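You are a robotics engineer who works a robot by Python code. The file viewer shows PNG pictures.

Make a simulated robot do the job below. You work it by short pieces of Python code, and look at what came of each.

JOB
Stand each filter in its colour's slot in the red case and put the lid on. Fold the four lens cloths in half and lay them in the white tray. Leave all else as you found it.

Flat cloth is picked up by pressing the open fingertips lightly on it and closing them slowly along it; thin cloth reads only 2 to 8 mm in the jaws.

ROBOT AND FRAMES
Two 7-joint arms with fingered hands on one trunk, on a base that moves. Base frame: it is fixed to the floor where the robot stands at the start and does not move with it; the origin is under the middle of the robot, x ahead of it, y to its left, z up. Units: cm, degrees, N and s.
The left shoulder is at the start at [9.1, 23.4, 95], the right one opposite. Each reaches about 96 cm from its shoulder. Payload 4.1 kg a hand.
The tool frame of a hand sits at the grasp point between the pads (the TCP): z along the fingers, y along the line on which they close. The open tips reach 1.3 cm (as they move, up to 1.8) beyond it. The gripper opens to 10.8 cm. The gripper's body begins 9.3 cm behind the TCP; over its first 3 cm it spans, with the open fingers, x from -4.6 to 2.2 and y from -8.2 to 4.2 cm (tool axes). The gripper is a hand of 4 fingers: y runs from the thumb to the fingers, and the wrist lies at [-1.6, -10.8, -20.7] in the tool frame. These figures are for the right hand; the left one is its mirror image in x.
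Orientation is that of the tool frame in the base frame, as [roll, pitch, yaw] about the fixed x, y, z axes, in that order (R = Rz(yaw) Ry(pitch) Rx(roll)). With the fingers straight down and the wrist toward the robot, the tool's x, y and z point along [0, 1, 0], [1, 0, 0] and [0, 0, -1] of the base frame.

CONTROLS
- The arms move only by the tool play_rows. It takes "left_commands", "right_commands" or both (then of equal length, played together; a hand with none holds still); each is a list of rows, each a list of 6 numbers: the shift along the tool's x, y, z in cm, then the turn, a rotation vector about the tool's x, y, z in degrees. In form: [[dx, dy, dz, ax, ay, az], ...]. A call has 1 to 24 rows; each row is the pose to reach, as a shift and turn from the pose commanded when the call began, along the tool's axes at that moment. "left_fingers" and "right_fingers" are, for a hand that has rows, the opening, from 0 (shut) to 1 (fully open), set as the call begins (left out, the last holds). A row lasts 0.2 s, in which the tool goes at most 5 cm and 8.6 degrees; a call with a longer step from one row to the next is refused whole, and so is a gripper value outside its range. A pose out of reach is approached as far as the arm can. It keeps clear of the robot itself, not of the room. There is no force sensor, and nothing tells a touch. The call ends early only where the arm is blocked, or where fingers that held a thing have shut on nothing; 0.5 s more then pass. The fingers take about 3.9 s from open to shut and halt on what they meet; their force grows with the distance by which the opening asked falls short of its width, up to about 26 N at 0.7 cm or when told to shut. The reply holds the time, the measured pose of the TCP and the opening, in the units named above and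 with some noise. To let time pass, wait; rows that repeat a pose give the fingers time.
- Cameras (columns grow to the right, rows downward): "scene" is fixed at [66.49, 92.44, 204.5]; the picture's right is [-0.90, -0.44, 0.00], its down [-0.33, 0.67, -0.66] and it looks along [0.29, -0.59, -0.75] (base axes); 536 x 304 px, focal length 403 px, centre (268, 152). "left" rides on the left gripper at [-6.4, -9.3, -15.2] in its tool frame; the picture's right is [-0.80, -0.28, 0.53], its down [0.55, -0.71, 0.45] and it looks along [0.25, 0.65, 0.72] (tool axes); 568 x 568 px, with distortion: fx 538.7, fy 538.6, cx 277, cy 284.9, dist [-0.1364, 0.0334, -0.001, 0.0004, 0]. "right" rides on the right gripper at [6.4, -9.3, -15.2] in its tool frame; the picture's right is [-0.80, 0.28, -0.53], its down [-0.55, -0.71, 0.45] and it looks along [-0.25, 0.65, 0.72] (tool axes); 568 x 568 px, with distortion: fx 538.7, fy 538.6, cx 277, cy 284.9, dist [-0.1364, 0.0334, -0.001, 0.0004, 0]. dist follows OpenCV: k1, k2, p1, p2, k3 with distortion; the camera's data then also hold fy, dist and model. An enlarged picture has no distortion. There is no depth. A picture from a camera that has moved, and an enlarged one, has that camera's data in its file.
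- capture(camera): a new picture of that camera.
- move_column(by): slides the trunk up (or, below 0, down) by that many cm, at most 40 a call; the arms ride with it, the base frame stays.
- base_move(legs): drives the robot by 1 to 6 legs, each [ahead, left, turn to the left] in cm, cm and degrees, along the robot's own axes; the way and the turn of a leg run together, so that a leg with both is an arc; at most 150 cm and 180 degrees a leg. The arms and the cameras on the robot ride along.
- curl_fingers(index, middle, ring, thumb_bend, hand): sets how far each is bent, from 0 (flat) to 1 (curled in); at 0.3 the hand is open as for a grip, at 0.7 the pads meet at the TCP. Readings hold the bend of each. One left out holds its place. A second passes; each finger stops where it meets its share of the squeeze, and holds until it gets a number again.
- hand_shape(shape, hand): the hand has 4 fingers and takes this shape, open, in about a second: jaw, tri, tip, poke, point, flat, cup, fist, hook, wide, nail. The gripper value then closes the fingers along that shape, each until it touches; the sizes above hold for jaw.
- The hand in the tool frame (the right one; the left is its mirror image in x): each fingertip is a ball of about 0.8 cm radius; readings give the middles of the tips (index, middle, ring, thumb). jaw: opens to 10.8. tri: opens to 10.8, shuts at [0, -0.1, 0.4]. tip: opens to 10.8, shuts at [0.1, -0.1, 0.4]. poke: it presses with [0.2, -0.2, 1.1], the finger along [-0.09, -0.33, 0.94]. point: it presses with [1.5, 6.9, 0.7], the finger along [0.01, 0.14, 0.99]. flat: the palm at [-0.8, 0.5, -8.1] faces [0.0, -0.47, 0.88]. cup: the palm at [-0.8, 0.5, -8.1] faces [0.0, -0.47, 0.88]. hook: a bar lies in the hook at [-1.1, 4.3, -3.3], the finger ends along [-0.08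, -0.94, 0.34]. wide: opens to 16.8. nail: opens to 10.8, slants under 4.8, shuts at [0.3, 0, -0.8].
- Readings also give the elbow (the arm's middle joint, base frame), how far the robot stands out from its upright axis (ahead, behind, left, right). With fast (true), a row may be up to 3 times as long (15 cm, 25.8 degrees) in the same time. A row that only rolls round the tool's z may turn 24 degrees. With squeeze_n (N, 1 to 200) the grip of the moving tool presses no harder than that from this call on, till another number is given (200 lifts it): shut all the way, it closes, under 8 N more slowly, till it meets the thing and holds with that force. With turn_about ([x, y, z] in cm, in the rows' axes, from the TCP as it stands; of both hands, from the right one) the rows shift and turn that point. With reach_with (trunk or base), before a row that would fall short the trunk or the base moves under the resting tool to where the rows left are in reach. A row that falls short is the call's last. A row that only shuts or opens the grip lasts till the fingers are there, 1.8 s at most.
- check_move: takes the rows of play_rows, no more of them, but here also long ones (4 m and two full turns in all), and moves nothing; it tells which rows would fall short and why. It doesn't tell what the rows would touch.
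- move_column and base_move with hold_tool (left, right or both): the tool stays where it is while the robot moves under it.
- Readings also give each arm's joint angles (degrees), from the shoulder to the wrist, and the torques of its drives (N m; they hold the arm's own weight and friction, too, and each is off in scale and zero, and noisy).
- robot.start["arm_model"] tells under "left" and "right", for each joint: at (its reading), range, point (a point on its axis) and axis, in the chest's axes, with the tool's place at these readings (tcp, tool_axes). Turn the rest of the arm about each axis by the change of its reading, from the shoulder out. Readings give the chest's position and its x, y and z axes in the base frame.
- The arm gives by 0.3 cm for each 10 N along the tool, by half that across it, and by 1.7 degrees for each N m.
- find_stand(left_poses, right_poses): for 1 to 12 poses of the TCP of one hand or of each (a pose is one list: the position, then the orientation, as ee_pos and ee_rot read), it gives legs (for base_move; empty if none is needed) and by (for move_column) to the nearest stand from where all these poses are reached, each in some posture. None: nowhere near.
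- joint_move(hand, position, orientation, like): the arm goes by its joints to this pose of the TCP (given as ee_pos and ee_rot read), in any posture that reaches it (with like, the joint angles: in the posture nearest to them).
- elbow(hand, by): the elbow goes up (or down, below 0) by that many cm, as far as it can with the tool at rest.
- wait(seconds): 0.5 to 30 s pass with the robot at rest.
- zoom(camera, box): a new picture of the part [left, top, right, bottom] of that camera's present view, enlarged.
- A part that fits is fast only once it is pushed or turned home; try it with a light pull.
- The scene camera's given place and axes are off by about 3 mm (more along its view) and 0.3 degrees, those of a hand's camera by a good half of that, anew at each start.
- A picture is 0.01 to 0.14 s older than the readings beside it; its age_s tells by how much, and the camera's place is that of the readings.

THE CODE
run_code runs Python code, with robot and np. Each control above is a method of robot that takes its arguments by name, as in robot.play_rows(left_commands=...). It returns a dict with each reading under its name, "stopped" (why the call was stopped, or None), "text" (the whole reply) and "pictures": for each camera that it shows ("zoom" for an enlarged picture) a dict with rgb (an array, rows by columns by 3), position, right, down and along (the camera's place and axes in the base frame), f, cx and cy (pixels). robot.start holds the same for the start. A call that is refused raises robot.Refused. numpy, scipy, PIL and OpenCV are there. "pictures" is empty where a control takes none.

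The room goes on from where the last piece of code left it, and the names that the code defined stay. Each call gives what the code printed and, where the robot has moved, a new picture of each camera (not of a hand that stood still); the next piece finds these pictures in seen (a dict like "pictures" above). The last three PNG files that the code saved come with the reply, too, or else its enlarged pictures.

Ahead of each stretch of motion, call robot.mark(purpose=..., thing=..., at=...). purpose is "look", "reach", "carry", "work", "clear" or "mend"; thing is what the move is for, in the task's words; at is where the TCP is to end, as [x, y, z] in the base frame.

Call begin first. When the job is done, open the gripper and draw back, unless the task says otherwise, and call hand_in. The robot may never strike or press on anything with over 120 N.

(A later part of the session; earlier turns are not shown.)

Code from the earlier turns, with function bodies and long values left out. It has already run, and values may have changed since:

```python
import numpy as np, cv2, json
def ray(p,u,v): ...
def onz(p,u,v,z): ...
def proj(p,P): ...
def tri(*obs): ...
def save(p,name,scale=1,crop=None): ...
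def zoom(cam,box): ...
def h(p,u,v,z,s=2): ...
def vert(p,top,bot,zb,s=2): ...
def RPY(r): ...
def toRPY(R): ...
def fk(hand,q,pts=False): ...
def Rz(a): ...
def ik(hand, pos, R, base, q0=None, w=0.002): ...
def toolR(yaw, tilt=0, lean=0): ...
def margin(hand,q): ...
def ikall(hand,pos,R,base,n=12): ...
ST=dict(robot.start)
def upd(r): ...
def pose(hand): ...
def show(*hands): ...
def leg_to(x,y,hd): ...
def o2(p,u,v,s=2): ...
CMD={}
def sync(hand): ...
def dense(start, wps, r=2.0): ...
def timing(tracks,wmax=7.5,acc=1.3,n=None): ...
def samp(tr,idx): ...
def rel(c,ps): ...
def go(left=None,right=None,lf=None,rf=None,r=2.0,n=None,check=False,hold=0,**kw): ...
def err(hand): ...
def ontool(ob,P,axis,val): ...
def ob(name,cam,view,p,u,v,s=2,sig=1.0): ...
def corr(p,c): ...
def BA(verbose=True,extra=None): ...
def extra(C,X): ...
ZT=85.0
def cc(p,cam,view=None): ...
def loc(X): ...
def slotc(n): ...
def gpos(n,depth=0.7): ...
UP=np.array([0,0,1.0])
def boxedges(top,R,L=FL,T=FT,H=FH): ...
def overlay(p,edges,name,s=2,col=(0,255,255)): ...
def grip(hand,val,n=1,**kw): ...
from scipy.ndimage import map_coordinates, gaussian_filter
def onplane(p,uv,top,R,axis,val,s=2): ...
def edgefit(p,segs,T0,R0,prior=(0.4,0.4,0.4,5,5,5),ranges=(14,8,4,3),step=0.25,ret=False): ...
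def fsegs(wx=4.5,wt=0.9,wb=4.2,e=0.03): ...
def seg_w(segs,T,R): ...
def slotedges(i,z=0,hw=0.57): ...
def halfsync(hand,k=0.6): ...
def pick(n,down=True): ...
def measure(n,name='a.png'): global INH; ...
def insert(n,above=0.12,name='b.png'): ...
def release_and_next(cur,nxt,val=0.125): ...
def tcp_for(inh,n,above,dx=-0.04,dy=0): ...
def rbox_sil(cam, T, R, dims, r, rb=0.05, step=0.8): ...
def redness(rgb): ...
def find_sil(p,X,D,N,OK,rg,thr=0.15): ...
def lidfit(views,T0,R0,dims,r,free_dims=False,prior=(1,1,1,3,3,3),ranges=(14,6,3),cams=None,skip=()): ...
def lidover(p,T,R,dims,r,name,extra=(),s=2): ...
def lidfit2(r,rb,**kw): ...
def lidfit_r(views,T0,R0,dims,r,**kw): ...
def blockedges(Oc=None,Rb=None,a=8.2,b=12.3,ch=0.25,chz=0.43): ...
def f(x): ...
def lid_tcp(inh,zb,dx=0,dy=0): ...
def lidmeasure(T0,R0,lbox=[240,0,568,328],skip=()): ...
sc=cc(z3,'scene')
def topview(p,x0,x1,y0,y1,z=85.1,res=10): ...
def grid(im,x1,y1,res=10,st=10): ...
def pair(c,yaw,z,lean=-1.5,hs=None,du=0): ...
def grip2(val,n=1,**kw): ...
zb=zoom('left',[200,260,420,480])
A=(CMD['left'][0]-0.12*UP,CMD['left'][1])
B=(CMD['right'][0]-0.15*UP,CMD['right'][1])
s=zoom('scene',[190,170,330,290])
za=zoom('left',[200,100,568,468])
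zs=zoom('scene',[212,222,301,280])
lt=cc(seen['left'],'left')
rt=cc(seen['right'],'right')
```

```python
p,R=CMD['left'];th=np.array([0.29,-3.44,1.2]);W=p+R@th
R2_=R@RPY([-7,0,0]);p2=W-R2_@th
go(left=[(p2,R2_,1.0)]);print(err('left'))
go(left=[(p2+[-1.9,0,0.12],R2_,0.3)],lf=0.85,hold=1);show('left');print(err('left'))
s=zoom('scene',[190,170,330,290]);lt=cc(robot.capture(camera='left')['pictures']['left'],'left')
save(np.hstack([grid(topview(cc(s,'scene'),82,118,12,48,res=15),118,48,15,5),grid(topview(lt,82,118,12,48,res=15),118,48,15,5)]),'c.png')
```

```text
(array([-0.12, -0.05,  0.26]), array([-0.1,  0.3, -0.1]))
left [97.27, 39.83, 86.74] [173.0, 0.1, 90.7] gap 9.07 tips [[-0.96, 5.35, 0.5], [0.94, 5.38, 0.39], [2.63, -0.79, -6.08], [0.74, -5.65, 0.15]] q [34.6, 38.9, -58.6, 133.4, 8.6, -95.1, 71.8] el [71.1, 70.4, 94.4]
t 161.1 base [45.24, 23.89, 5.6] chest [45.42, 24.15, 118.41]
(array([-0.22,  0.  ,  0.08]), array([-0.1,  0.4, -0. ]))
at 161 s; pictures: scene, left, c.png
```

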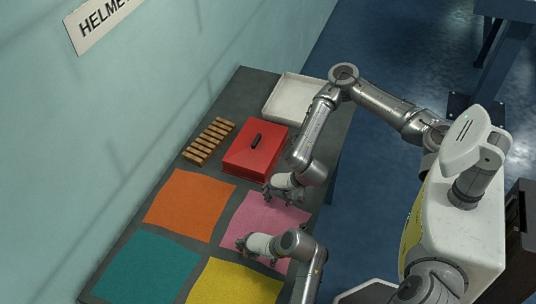

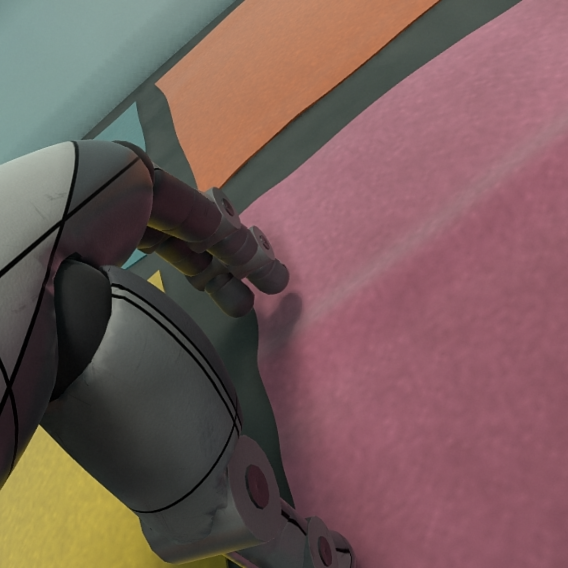

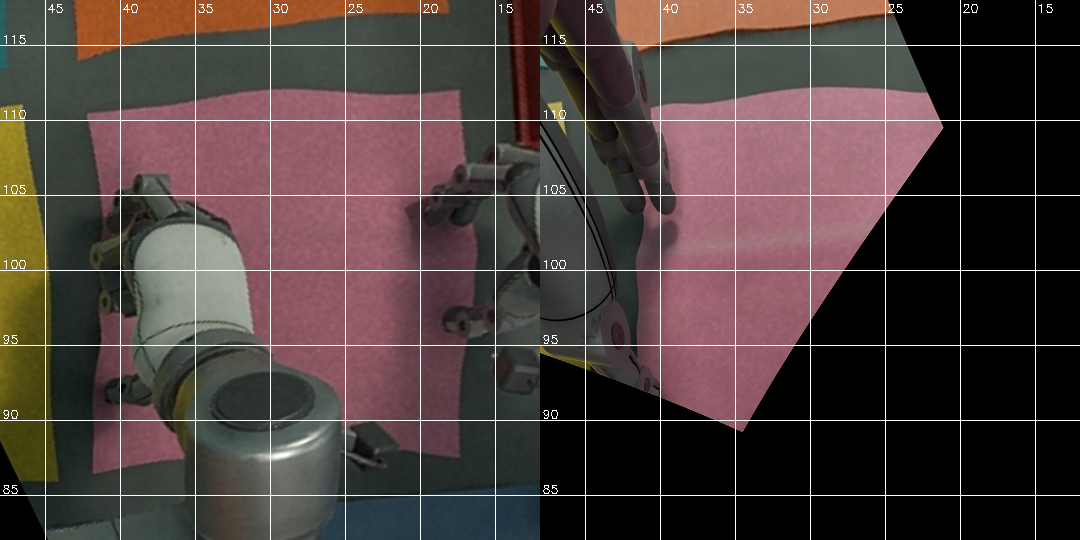

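```python
def clothview(name,x0=82,x1=118,y0=12,y1=48,box=[190,170,330,290],z=85.1):
    s=zoom('scene',box);ims=[grid(topview(cc(s,'scene'),x0,x1,y0,y1,z=z,res=13),x1,y1,13,5)]
    for hd in('left','right'):
        p=cc(robot.capture(camera=hd)['pictures'][hd],hd);ims.append(grid(topview(p,x0,x1,y0,y1,z=z,res=13),x1,y1,13,5))
    save(np.hstack(ims),name)
c=np.array([99.1,28.95,ZT]);yaw=3.0
pl,Rl_=CMD['left'];pr,Rr_=CMD['right']
A1,B1=pair(c,yaw,87.7,lean=1.0,hs=10.45);A,B=pair(c,yaw,85.85,lean=1.0,hs=10.45)
robot.mark(purpose='mend',thing='pink lens cloth',at=list(map(float,A[0])))
go(left=[(pl+1.0*UP,Rl_,1.0)],right=[(pr+1.2*UP,Rr_,1.0)])
halfsync('left');halfsync('right')
go(left=[(*A1,0.5,0.4),(*A,0.6)],right=[(*B1,0.5,0.4),(*B,0.6)],rf=0.85);show('left','right');print(err('left'),err('right'))
clothview('a.png')
robot.mark(purpose='work',thing='pink lens cloth',at=list(map(float,A[0])))
grip2(0.55,squeeze_n=20);show('left','right');print(err('left'),err('right'))
clothview('b.png')
```

```text
left [98.54, 39.38, 86.27] [-179.9, -0.3, 93.2] gap 9.18 tips [[-0.96, 5.35, 0.5], [0.94, 5.38, 0.39], [2.63, -0.79, -6.08], [0.56, -5.36, 0.28]] q [38.2, 36.4, -56.1, 129.1, 18.2, -99.2, 72.3] el [73.5, 68.8, 95.0]
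right [99.67, 18.48, 86.26] [179.9, 0.0, 92.9] gap 9.4 tips [[0.82, 5.43, 0.42], [-0.9, 5.38, 0.46], [-2.75, -0.77, -6.07], [-0.63, -5.33, 0.34]] q [77.0, 50.9, -83.6, 120.0, -136.5, 78.8, -84.0] el [91.1, -14.9, 118.6]
t 164.1 base [45.25, 23.88, 5.6] chest [45.39, 24.14, 118.35]
(array([-0.01, -0.01,  0.42]), array([ 0.35, -0.88,  0.2 ])) (array([ 0.02, -0.03,  0.41]), array([ 0.06, -1.1 , -0.1 ]))
STOPPED: stopped in row 1 (left hand): the held thing left the tool; the commanded pose is now the measured one
left [98.65, 39.44, 86.32] [179.9, 0.0, 93.4] gap 6.19 tips [[-1.05, 3.82, 0.42], [1.04, 3.92, 0.39], [2.63, -0.79, -6.08], [0.37, -3.97, 0.32]] q [38.1, 36.4, -55.9, 129.4, 18.0, -99.2, 72.5] el [73.4, 68.91, 95.0]
right [99.99, 18.51, 86.34] [179.6, -0.3, 92.7] gap 3.89 tips [[0.9, 2.69, 0.41], [-0.99, 2.49, 0.48], [-2.66, -0.72, -6.32], [-0.19, -2.59, 0.35]] q [77.1, 51.1, -83.4, 120.0, -136.6, 78.7, -83.8] el [91.1, -15.0, 118.6]
t 166.3 base [45.24, 23.89, 5.6] chest [45.56, 24.16, 118.28]
(array([0.1 , 0.05, 0.47]), array([ 0.06, -1.1 ,  0.4 ])) (array([ 0.34, -0.  ,  0.49]), array([ 0.37, -1.38, -0.3 ]))
at 166 s; pictures: scene, right, left, a.png, b.png
```

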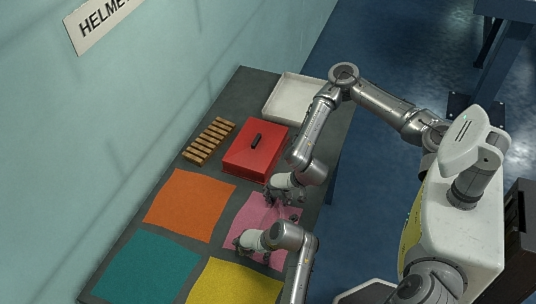

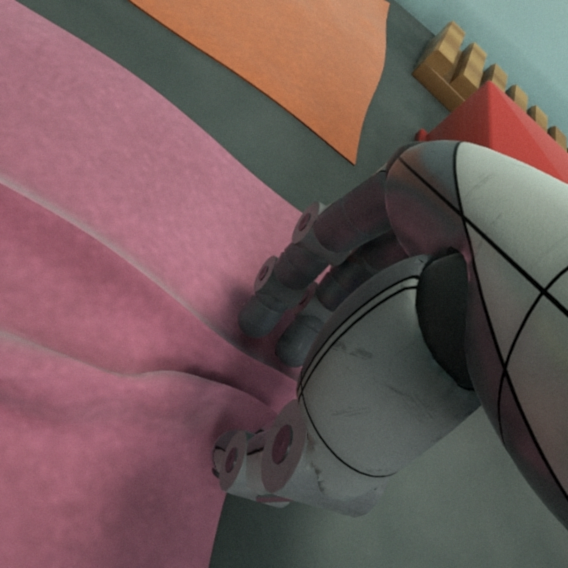

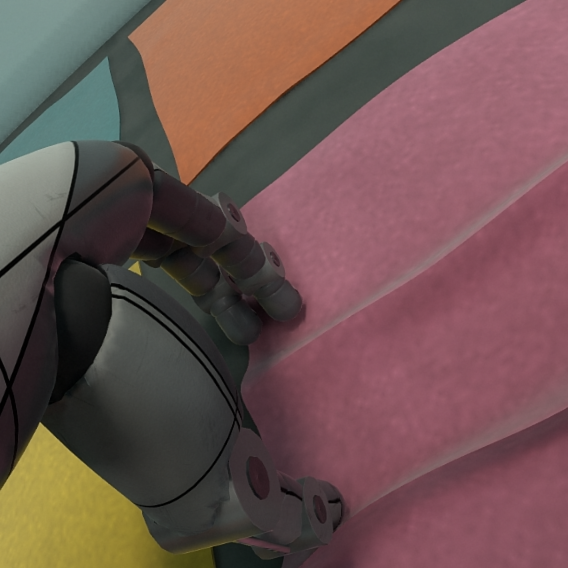

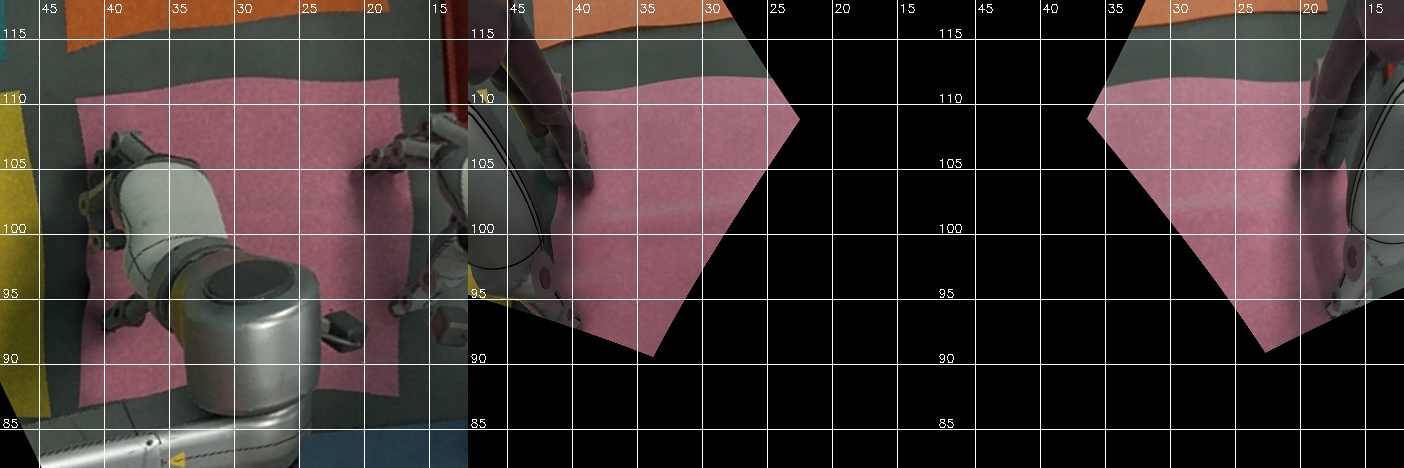

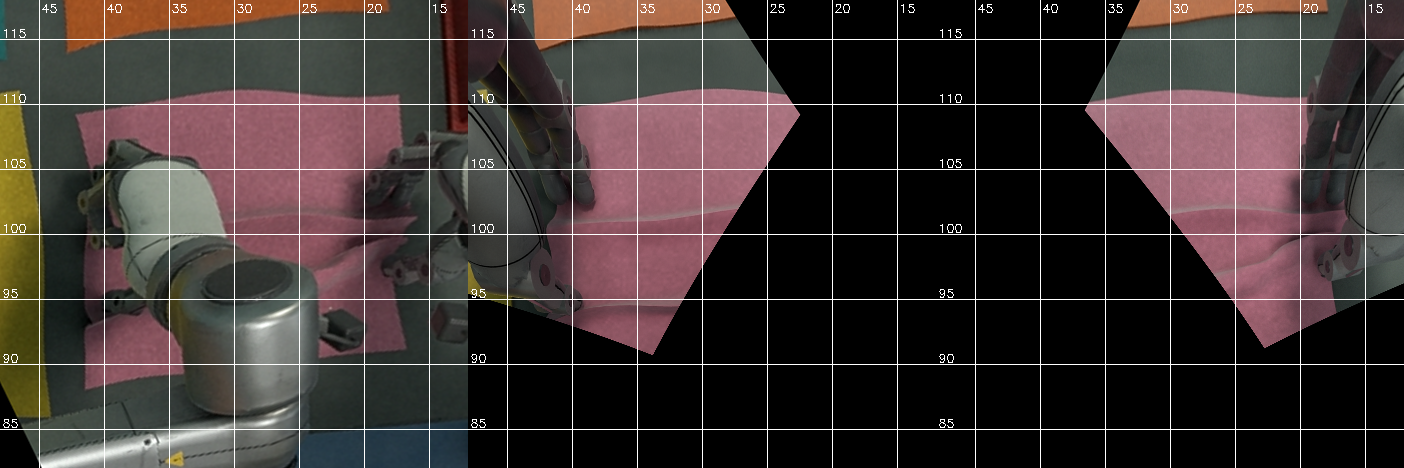

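```python
zs=zoom('scene',[208,182,318,280]);save(np.clip(zs['rgb']*1.3,0,255).astype(np.uint8),'a.png',2.2)
za=zoom('left',[200,230,538,568]);zb=zoom('right',[60,230,398,568])
save(np.clip(np.hstack([za['rgb'],zb['rgb']])*1.7,0,255).astype(np.uint8),'b.png',1.3)
# outline of the untouched orange cloth's near edge, to see the spacing of its kinks
zo=zoom('left',[180,0,440,200]);p=cc(zo,'left');tv=topview(p,110,122,24,44,res=40).astype(float)
m=gaussian_filter(tv[...,0]-tv[...,2],1.0);xs=[]
for j in range(tv.shape[1]):
    col=m[:,j];k=np.where((col[:-1]>30)&(col[1:]<=30))[0]
    xs.append(122-(k[-1]+(col[k[-1]]-30)/(col[k[-1]]-col[k[-1]+1]))/40 if len(k) else np.nan)
xs=np.array(xs);ys=44-np.arange(len(xs))/40;ok=~np.isnan(xs)&(xs>113)&(xs<118)
sl=np.gradient(gaussian_filter(np.interp(-ys,-ys[ok],xs[ok]),8))*40
print(np.c_[ys,sl][ok][::10].round(3).T)
```

```text
[[42.95 42.7  42.45 42.2  41.95 41.7  41.45 41.2  40.95 40.7  40.45 40.2  39.95 39.7  39.45 39.2  38.95 38.7  38.45 38.2  37.95 37.7  37.45 37.2
  36.95 36.7  36.45 36.2  35.95 35.7  35.45 35.2  34.95 34.7  34.45 34.2  33.95 33.7  33.45 33.2  32.95 32.7  32.45 32.2  31.95 31.7  31.45 31.2
  30.95 30.7  30.45 30.2  29.95 29.7  29.45 29.2  28.95 28.7  28.45 27.73 27.48 27.23 26.98 26.73 26.48 26.23]
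 [-3.43 -2.88 -0.91  0.09  0.31  0.33  0.34  0.35  0.36  0.37  0.36  0.33  0.3   0.27  0.25  0.22  0.2   0.18  0.17  0.16  0.17  0.17  0.18  0.18
   0.18  0.19  0.2   0.2   0.18  0.17  0.14  0.11  0.07  0.04  0.02  0.01  0.01  0.01  0.03  0.04  0.06  0.07  0.08  0.08  0.09  0.09  0.1   0.1
   0.1   0.11  0.13  0.14  0.13  0.13  0.14  0.15  0.17  0.17  0.17  0.18  0.17  0.15  0.15  0.14  0.13  0.12]]
at 166 s; pictures: a.png, b.png
```

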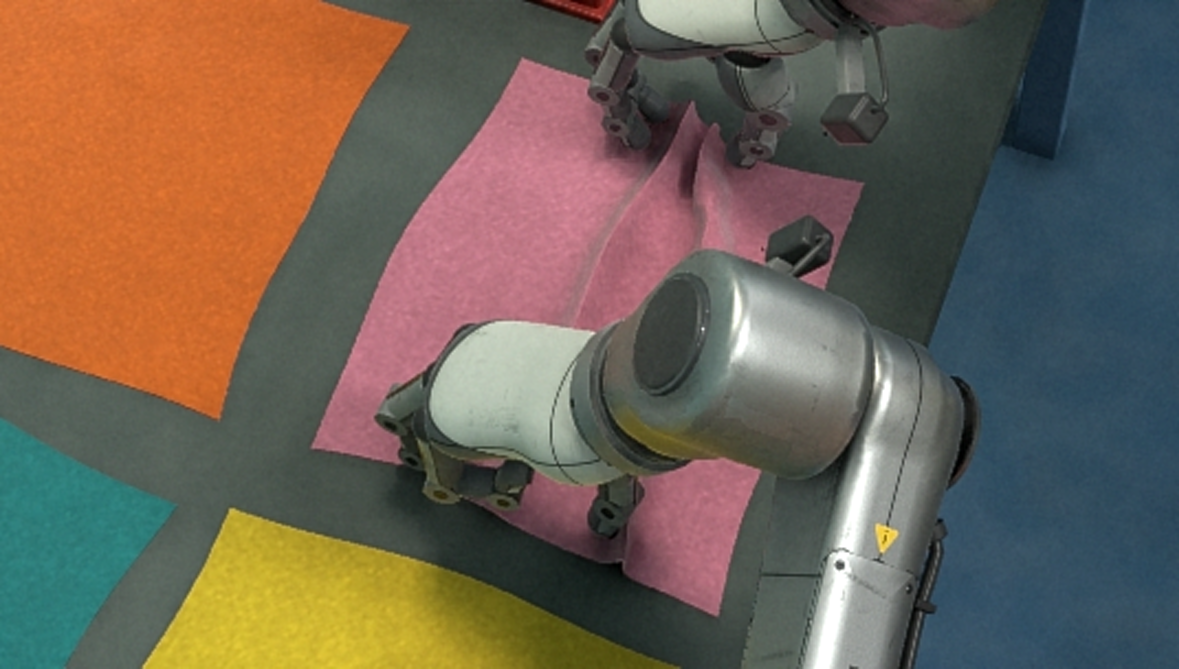

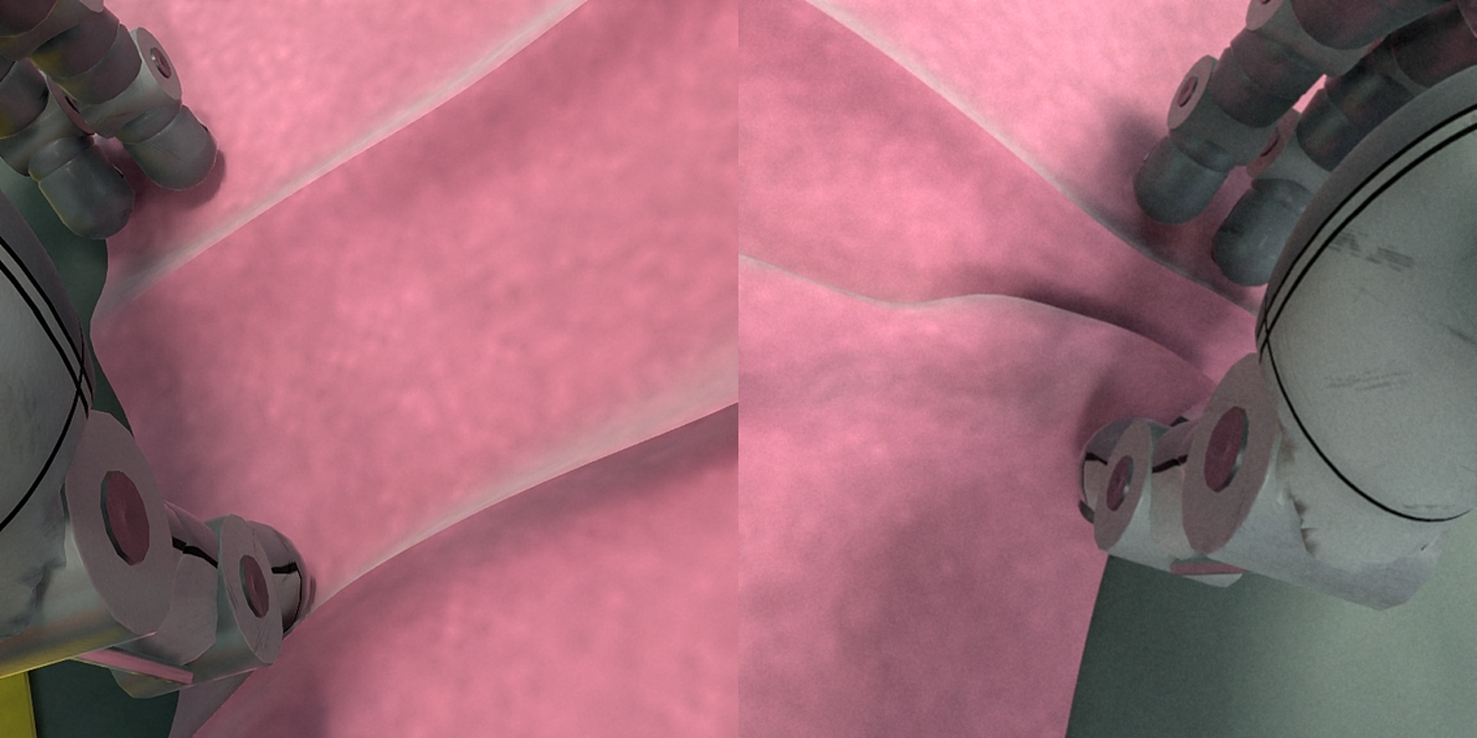

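```python
sync('left');sync('right')
def thumb_lean(hand,dl,press):
    p,R=CMD[hand];th=np.array(ST[hand+'_fingertips'][3])+[0,0,0.9];W=p+R@th
    R2=R@RPY([dl,0,0]);return W-R2@th-press*UP,R2
robot.mark(purpose='mend',thing='pink lens cloth',at=list(map(float,CMD['left'][0]+[-3,0,0.4])))
A=thumb_lean('left',-4,0.2);B=thumb_lean('right',-4,0.2)
go(left=[(*A,1)],right=[(*B,1)]);print(err('left'),err('right'))
A2=(A[0]+[-2.7,-0.1,0.05],A[1]);B2=(B[0]+[-3.9,-0.2,0.08],B[1])
go(left=[(*A2,0.3)],right=[(*B2,0.3)],lf=0.95,rf=0.95);show('left','right');print(err('left'),err('right'))
clothview('a.png')
```

```text
(array([-0.02,  0.01,  0.11]), array([-0.02,  0.4 , -0.2 ])) (array([-0.06, -0.01,  0.16]), array([-0.22,  0.39, -0.2 ]))
left [95.84, 39.34, 86.4] [176.2, 0.0, 93.3] gap 10.69 tips [[-0.93, 5.93, 0.49], [0.88, 5.91, 0.42], [2.63, -0.79, -6.08], [0.73, -6.21, 0.0]] q [34.8, 37.0, -58.7, 134.6, 10.5, -100.7, 74.0] el [71.5, 69.4, 93.7]
right [95.99, 18.29, 86.38] [175.8, -0.1, 92.7] gap 10.26 tips [[0.96, 5.78, 0.38], [-0.9, 5.94, 0.49], [-2.68, -0.77, -5.98], [-0.7, -6.14, 0.25]] q [75.9, 49.7, -84.2, 129.1, -143.0, 87.2, -76.2] el [91.3, -14.4, 117.6]
t 170.7 base [45.25, 23.88, 5.6] chest [45.59, 24.16, 118.31]
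(array([-0.01,  0.01, -0.04]), array([-0.02,  0.3 , -0.1 ])) (array([-0.01, -0.01, -0.02]), array([-0.21,  0.19,  0.  ]))
at 171 s; pictures: scene, right, left, a.png
```

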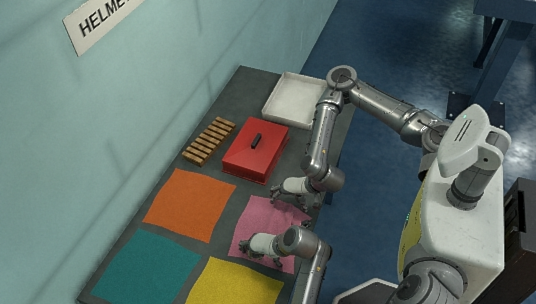

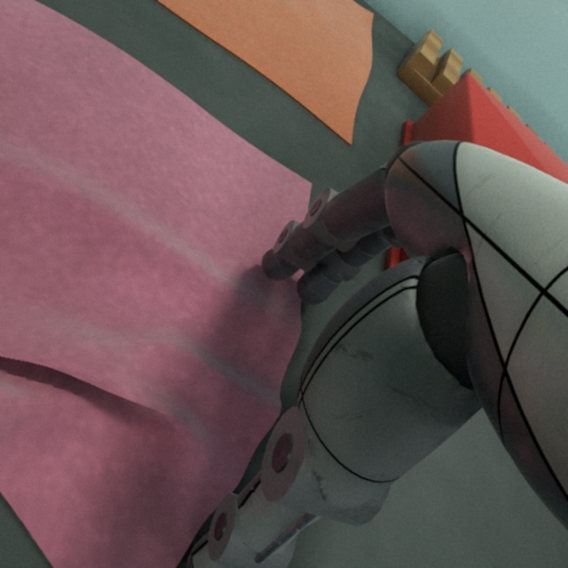

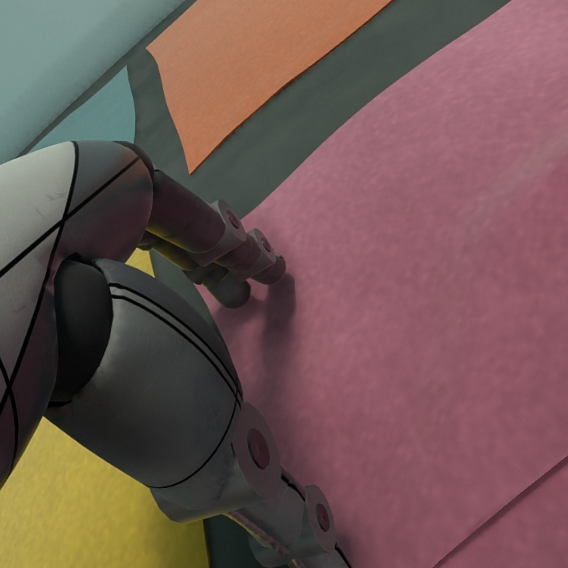

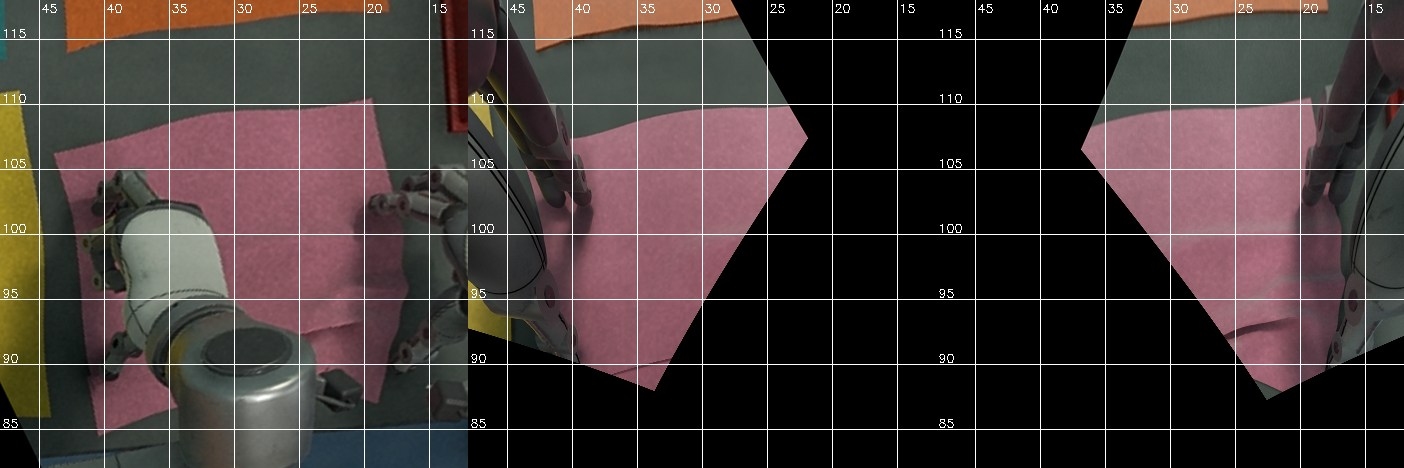

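```python
pl,Rl_=CMD['left'];pr,Rr_=CMD['right']
TL=np.array([96.9,39.9,0]);TR=np.array([100.4,19.9,0]);Rq=toolR(98,0,-1.2)
robot.mark(purpose='reach',thing='pink lens cloth',at=[96.9,39.9,85.9])
go(left=[(pl+1.2*UP,Rl_,1.0,0.5),(TL+88.3*UP,Rq,1.0)],right=[(pr+1.2*UP,Rr_,1.0,0.5),(TR+88.3*UP,Rq,1.0)])
for hd in('left','right'): upd(robot.curl_fingers(index=0.7,middle=0.7,thumb_bend=0.32,hand=hd))
show('left','right');print(ST['left_bend'],ST['right_bend'],err('left'),err('right'))
clothview('a.png')
```

```text
left [96.9, 39.93, 88.26] [179.0, -0.1, 98.0] gap 5.9 tips [[-1.0, 1.26, 0.72], [1.05, 0.82, 0.44], [2.63, -0.79, -6.08], [0.72, -5.88, 0.31]] q [37.8, 35.6, -55.2, 133.7, 16.3, -106.6, 76.3] el [73.5, 68.4, 94.6]
right [100.38, 19.88, 88.25] [179.0, -0.1, 98.0] gap 6.95 tips [[1.22, 2.44, 0.67], [-0.9, 3.02, 0.76], [-2.68, -0.77, -5.98], [-0.64, -5.78, 0.33]] q [79.3, 51.3, -82.8, 119.9, -134.8, 76.1, -88.5] el [91.2, -14.7, 120.0]
t 175.3 base [45.25, 23.89, 5.6] chest [45.61, 24.15, 118.31]
[0.62, 0.7, 0.95, 0.31] [0.55, 0.51, 0.95, 0.32] (array([ 0.  ,  0.03, -0.04]), array([0.07, 0.21, 0.  ])) (array([-0.02, -0.02, -0.05]), array([0.07, 0.21, 0.  ]))
at 175 s; pictures: scene, right, left, a.png
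```

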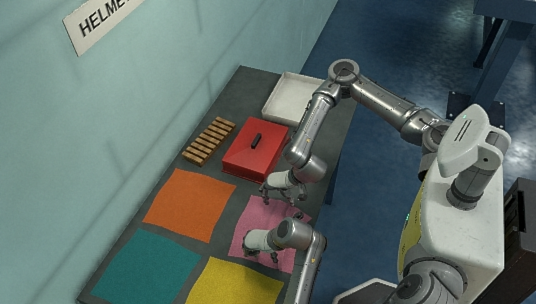

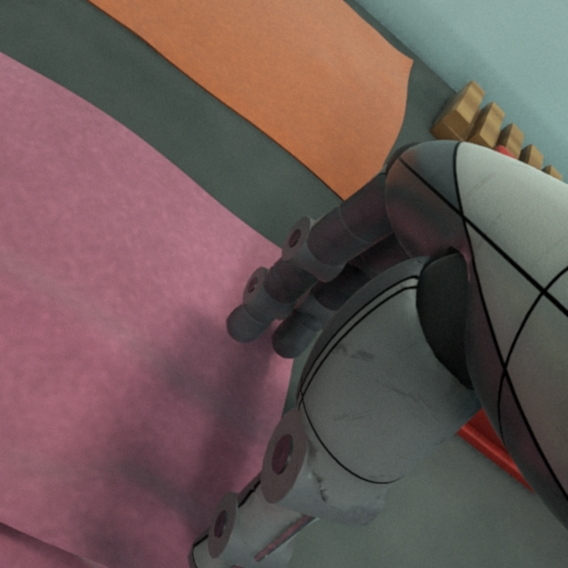

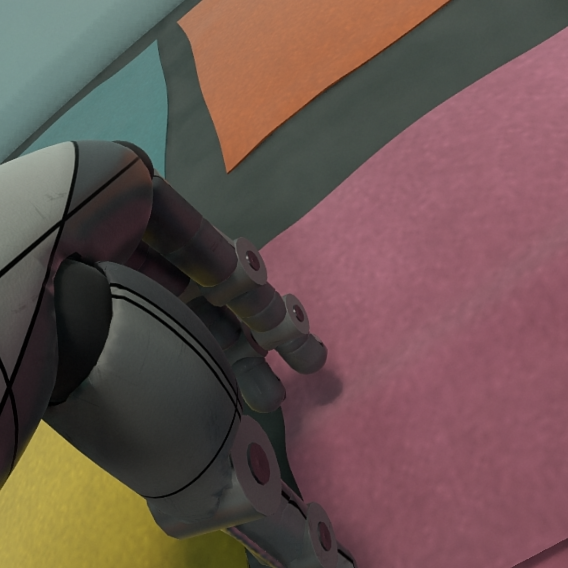

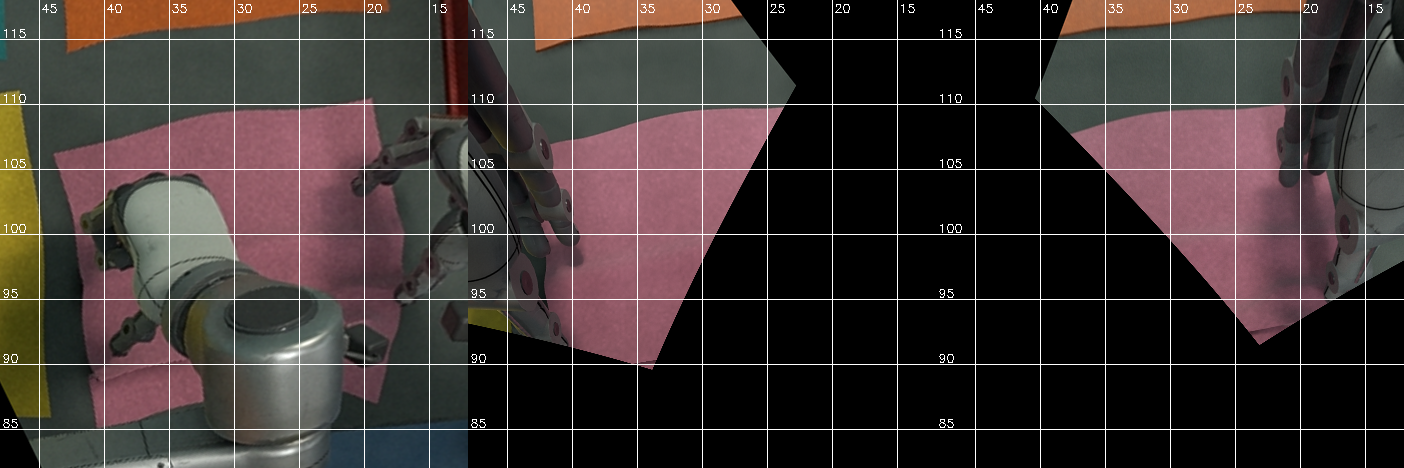

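```python
go(left=[(TL+86.9*UP,Rq,0.3)],right=[(TR+86.9*UP,Rq,0.3)]);show('left','right');print(ST['left_bend'],ST['right_bend'],err('left'),err('right'))
```

```text
left [96.9, 39.85, 86.79] [179.0, -0.1, 98.0] gap 5.33 tips [[-0.79, 0.81, 0.43], [1.05, 0.82, 0.44], [2.63, -0.79, -6.08], [0.72, -5.88, 0.31]] q [36.6, 35.5, -56.4, 132.4, 14.5, -104.7, 76.3] el [72.8, 68.5, 94.11]
right [100.39, 19.85, 86.79] [179.0, -0.1, 98.0] gap 5.33 tips [[0.97, 0.74, 0.49], [-1.0, 0.75, 0.34], [-2.68, -0.77, -5.98], [-0.64, -5.78, 0.33]] q [77.9, 50.6, -83.6, 119.3, -136.7, 75.6, -88.0] el [91.3, -14.6, 119.1]
t 176.7 base [45.25, 23.89, 5.6] chest [45.61, 24.15, 118.31]
[0.7, 0.7, 0.95, 0.31] [0.69, 0.7, 0.95, 0.32] (array([ 0.  , -0.05, -0.11]), array([0.07, 0.21, 0.  ])) (array([-0.01, -0.05, -0.11]), array([0.07, 0.21, 0.  ]))
at 177 s; pictures: scene, right, left
```

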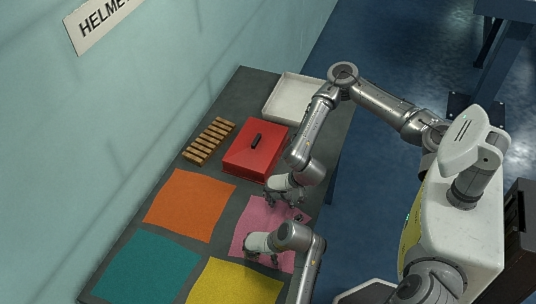

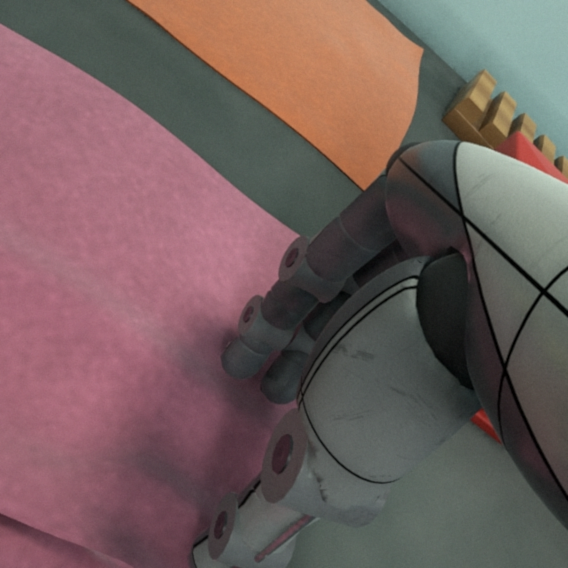

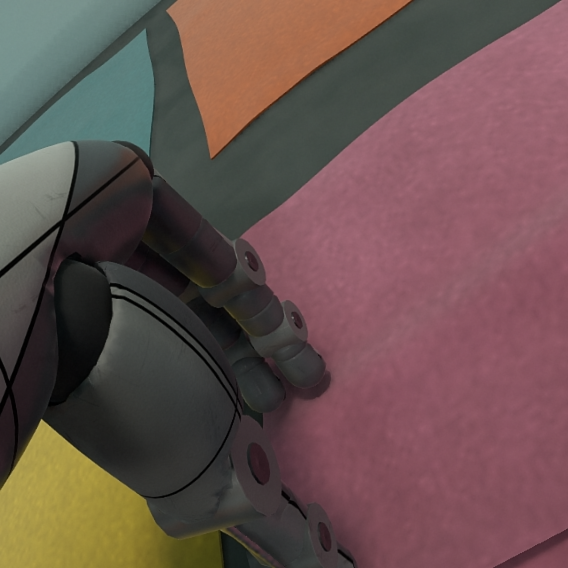

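```python
sync('left');sync('right')
go(left=[(TL+85.9*UP,Rq,0.4)],right=[(TR+85.9*UP,Rq,0.4)]);print(err('left'),err('right'))
robot.mark(purpose='work',thing='pink lens cloth',at=[96.9,39.9,86.3])
for hd in('left','right'): upd(robot.curl_fingers(thumb_bend=0.46,hand=hd))
show('left','right');print(ST['left_bend'],ST['right_bend'],err('left'),err('right'))
clothview('a.png')
```

```text
(array([0.04, 0.04, 0.4 ]), array([-0.,  0., -0.])) (array([-0.03,  0.02,  0.41]), array([ 0.1 ,  0.01, -0.  ]))
left [96.93, 39.95, 86.3] [178.8, 0.1, 98.0] gap 3.64 tips [[-0.79, 0.7, 0.38], [1.02, 0.68, 0.34], [2.63, -0.79, -6.08], [0.39, -4.21, 0.23]] q [36.0, 35.7, -56.6, 131.8, 13.8, -103.5, 76.1] el [72.4, 68.6, 93.9]
right [100.33, 19.92, 86.32] [178.8, 0.3, 98.0] gap 4.0 tips [[0.91, 0.79, 0.45], [-0.97, 0.74, 0.44], [-2.68, -0.77, -5.98], [-0.52, -4.53, 0.32]] q [77.6, 50.0, -83.9, 118.9, -137.5, 75.8, -87.8] el [91.4, -14.3, 118.7]
t 179.5 base [45.25, 23.88, 5.6] chest [45.43, 24.12, 118.32]
[0.7, 0.7, 0.95, 0.55] [0.69, 0.7, 0.95, 0.48] (array([0.03, 0.05, 0.4 ]), array([-0.1 , -0.01, -0.  ])) (array([-0.07,  0.02,  0.42]), array([-0.3 , -0.04, -0.  ]))
at 180 s; pictures: scene, right, left, a.png
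```

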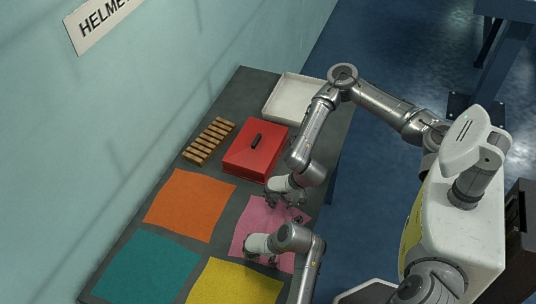

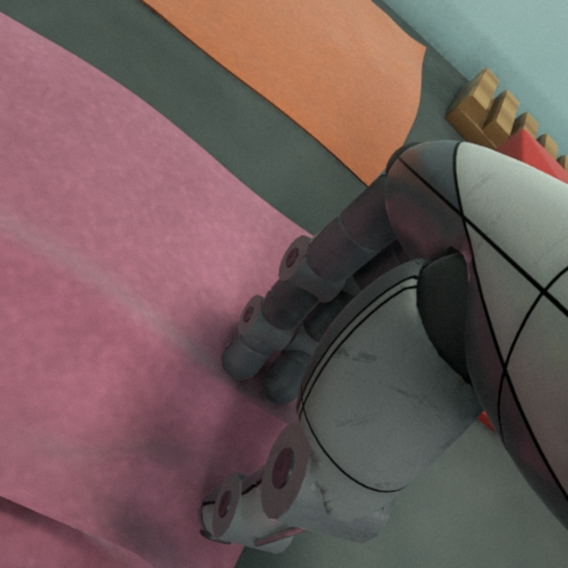

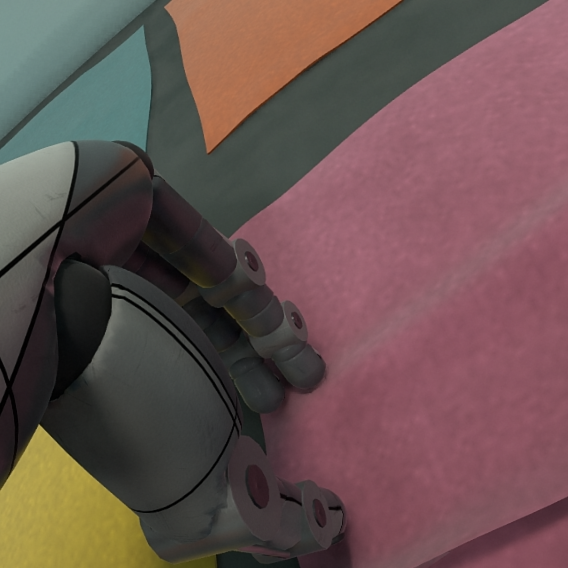

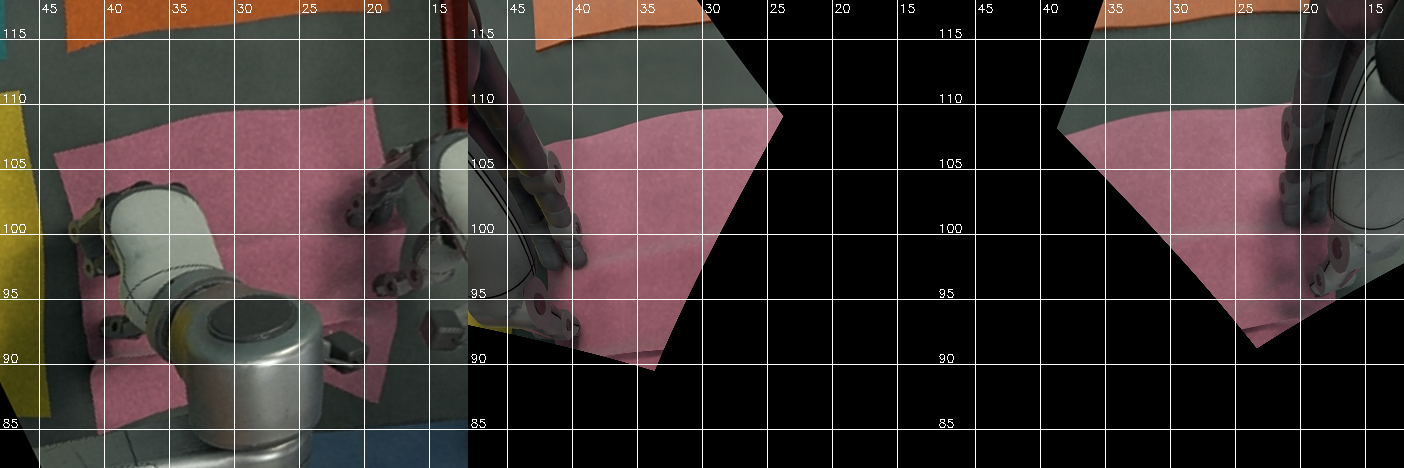

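```python
def snap(x0=86,x1=112,y0=14,y1=46,res=20):
    out={}
    for hd in('left','right'):
        p=cc(robot.capture(camera=hd)['pictures'][hd],hd);out[hd]=(p,topview(p,x0,x1,y0,y1,res=res))
    out['g']=(x1,y1,res);return out
def flowpic(a,b,name):
    x1,y1,res=a['g'];ims=[]
    for hd in('left','right'):
        def g(im):
            f=im.astype(np.float32).sum(2);return ((gaussian_filter(f,1.2)/(gaussian_filter(f,10)+5)-1)*100).astype(np.float32)
        A,B=g(a[hd][1]),g(b[hd][1]);im=np.clip(b[hd][1]*1.4,0,255).astype(np.uint8).copy();w=20;S=60
        for r in range(w+S//2,A.shape[0]-w,30):
            for q in range(w,A.shape[1]-w,30):
                pa=a[hd][1][r-w:r+w,q-w:q+w].astype(float)
                if np.min(pa.max(2)-pa.min(2))<14: continue
                r0=max(r-w-S,0);q0=max(q-w-20,0);m=cv2.matchTemplate(B[r0:r+w+S//2,q0:q+w+20],A[r-w:r+w,q-w:q+w],cv2.TM_CCOEFF_NORMED)
                _,mx,_,l=cv2.minMaxLoc(m)
                if mx>0.55:
                    dq,dr=l[0]+q0-(q-w),l[1]+r0-(r-w);cv2.line(im,(q,r),(q+dq,r+dr),(0,255,255),1);cv2.circle(im,(q,r),2,(0,0,255),-1)
        ims.append(grid(im,x1,y1,res,5))
    save(np.hstack(ims),name)
s0=snap()
Rq2=toolR(98,0,-2.8)
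go(left=[(TL+85.92*UP,Rq2,0.4)],right=[(TR+85.92*UP,Rq2,0.4)]);print(err('left'),err('right'))
for hd in('left','right'): upd(robot.curl_fingers(thumb_bend=0.58,hand=hd))
show('left','right');print(ST['left_bend'],ST['right_bend'],err('left'),err('right'))
s1=snap();flowpic(s0,s1,'b.png');clothview('a.png')
```

```text
(array([-0.09,  0.05,  0.43]), array([-0.17,  0.48, -0.  ])) (array([-0.19, -0.01,  0.45]), array([-0.49,  0.64, -0.  ]))
left [96.64, 39.92, 86.45] [177.9, 0.0, 97.8] gap 3.31 tips [[-0.85, 0.83, 0.47], [0.97, 0.75, 0.42], [2.63, -0.79, -6.08], [0.39, -3.86, 0.36]] q [35.8, 35.8, -57.1, 132.1, 12.7, -103.4, 76.1] el [72.3, 68.7, 93.8]
right [99.97, 19.84, 86.45] [178.3, 0.4, 98.1] gap 3.49 tips [[0.91, 0.79, 0.45], [-0.97, 0.74, 0.44], [-2.68, -0.77, -5.98], [-0.46, -3.91, 0.42]] q [77.5, 50.1, -84.0, 119.5, -138.1, 76.1, -87.5] el [91.4, -14.4, 118.6]
t 182.3 base [45.25, 23.88, 5.6] chest [45.17, 24.11, 118.32]
[0.7, 0.7, 0.95, 0.5] [0.69, 0.7, 0.95, 0.49] (array([-0.26,  0.02,  0.53]), array([-0.1 ,  0.69, -0.2 ])) (array([-0.43, -0.06,  0.53]), array([-0.55,  1.03,  0.1 ]))
at 182 s; pictures: scene, right, left, b.png, a.png
```

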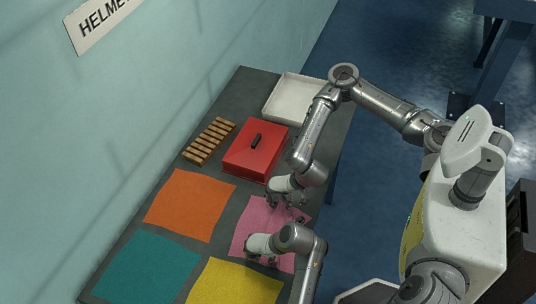

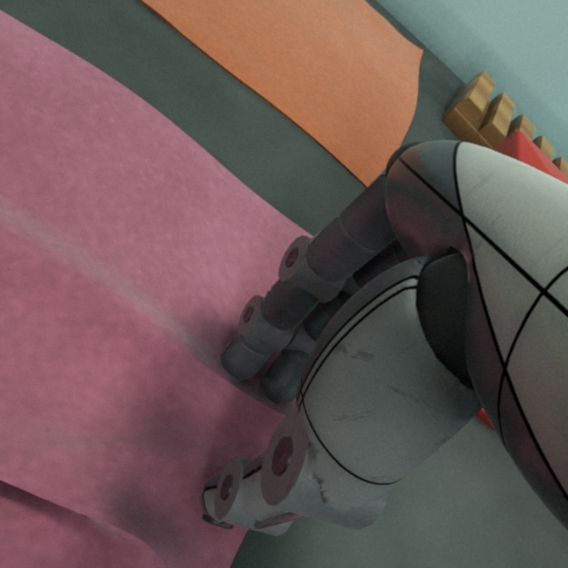

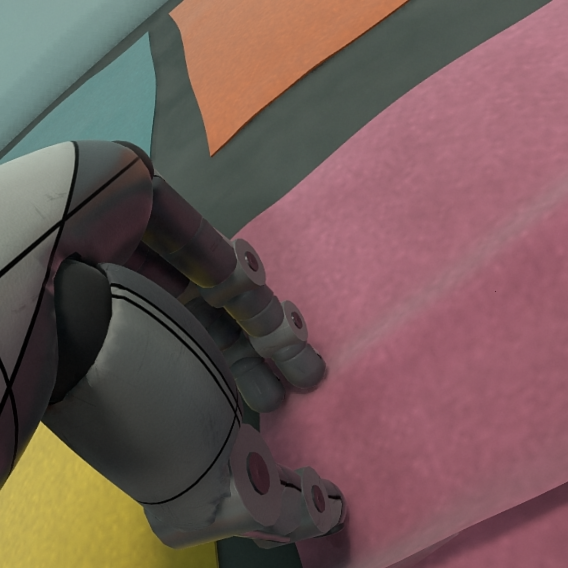

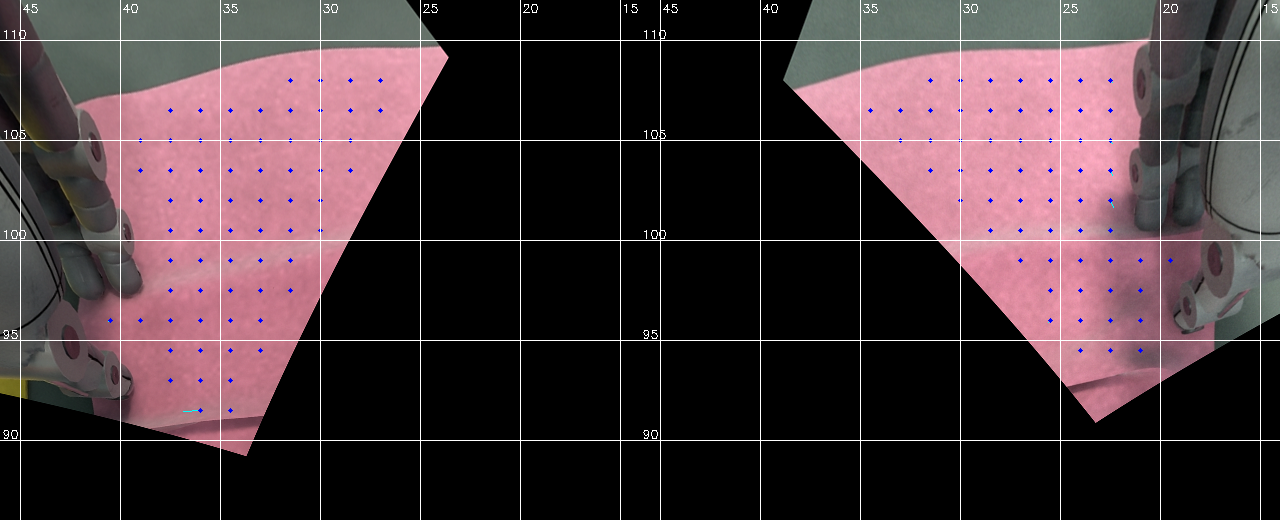

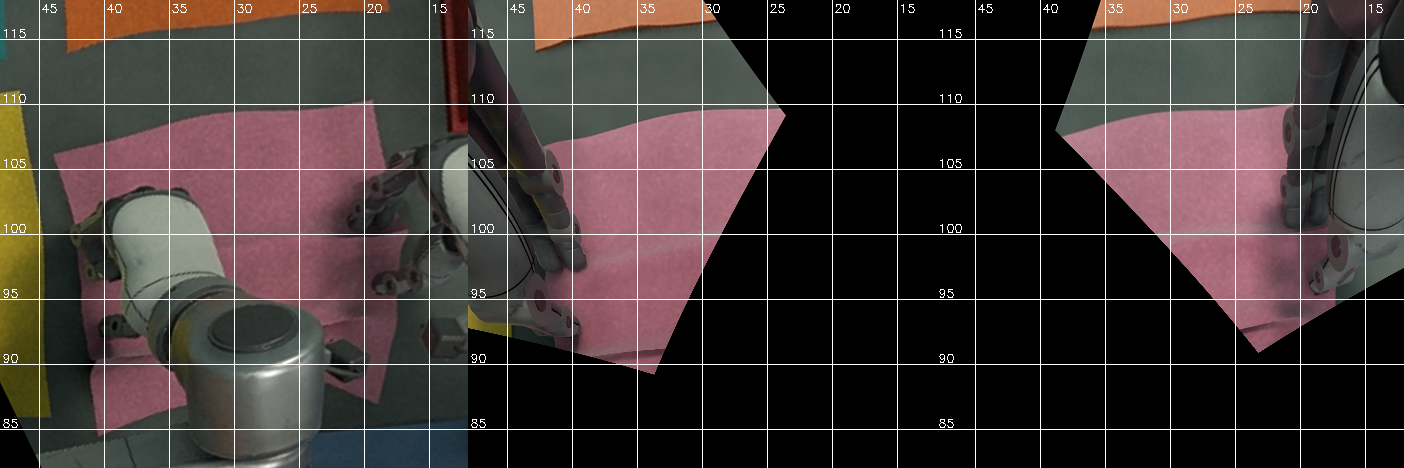

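```python
def heightmap(pa,pb,x0,x1,y0,y1,zs=np.arange(84.8,88.6,0.08),res=12,win=7):
    def g(im):
        f=im.astype(np.float32).sum(2);return (gaussian_filter(f,0.9)/(gaussian_filter(f,5)+5)-1),f>5
    sc_=[]
    for z in zs:
        (a,ma),(b,mb)=g(topview(pa,x0,x1,y0,y1,z,res)),g(topview(pb,x0,x1,y0,y1,z,res))
        a=np.clip(a,-.05,.05);b=np.clip(b,-.05,.05)
        c=gaussian_filter(a*b,win)/np.sqrt(gaussian_filter(a*a,win)*gaussian_filter(b*b,win)+1e-12);c[~(ma&mb)]=-1;sc_.append(c)
    sc_=np.array(sc_);return zs[sc_.argmax(0)],sc_.max(0)
Z,Q=heightmap(s1['left'][0],s1['right'][0],88,111,22,38)
for y in (33,31,29,27):
    j=int((38-y)*12);print(y,[(round(111-i/12,1),round(float(Z[i,j]),1)) for i in range(12,Z.shape[0],9) if Q[i,j]>0.45])
zs=zoom('scene',[222,228,292,273]);save(np.clip(zs['rgb']*1.5,0,255).astype(np.uint8),'a.png',2)
zs=zoom('scene',[245,183,315,228]);save(np.clip(zs['rgb']*1.5,0,255).astype(np.uint8),'b.png',2)
za=zoom('left',[220,330,458,568]);zb=zoom('right',[110,330,348,568])
save(np.clip(np.hstack([za['rgb'],zb['rgb']])*2.0,0,255).astype(np.uint8),'c.png',1.3)
```

```text
33 [(110.0, 85.4), (109.2, 85.9), (108.5, 86.4), (107.8, 87.1), (107.0, 87.8), (106.2, 85.0), (105.5, 85.0), (104.8, 88.6), (104.0, 88.6)]
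31 [(110.0, 85.4), (109.2, 86.0), (108.5, 86.3), (107.8, 86.8), (107.0, 87.1), (106.2, 87.7), (105.5, 88.2), (104.8, 88.5), (104.0, 85.0), (103.2, 85.0), (102.5, 85.0), (101.8, 88.6)]
29 [(110.0, 85.7), (109.2, 86.0), (108.5, 86.2), (107.8, 86.4), (107.0, 86.7), (106.2, 88.4), (105.5, 85.0), (104.8, 85.0), (104.0, 85.0), (103.2, 85.0), (102.5, 85.0)]
27 [(110.0, 85.2), (109.2, 85.5), (108.5, 85.8), (107.8, 86.2), (107.0, 86.5), (106.2, 87.0), (105.5, 87.6)]
at 182 s; pictures: a.png, b.png, c.png
```

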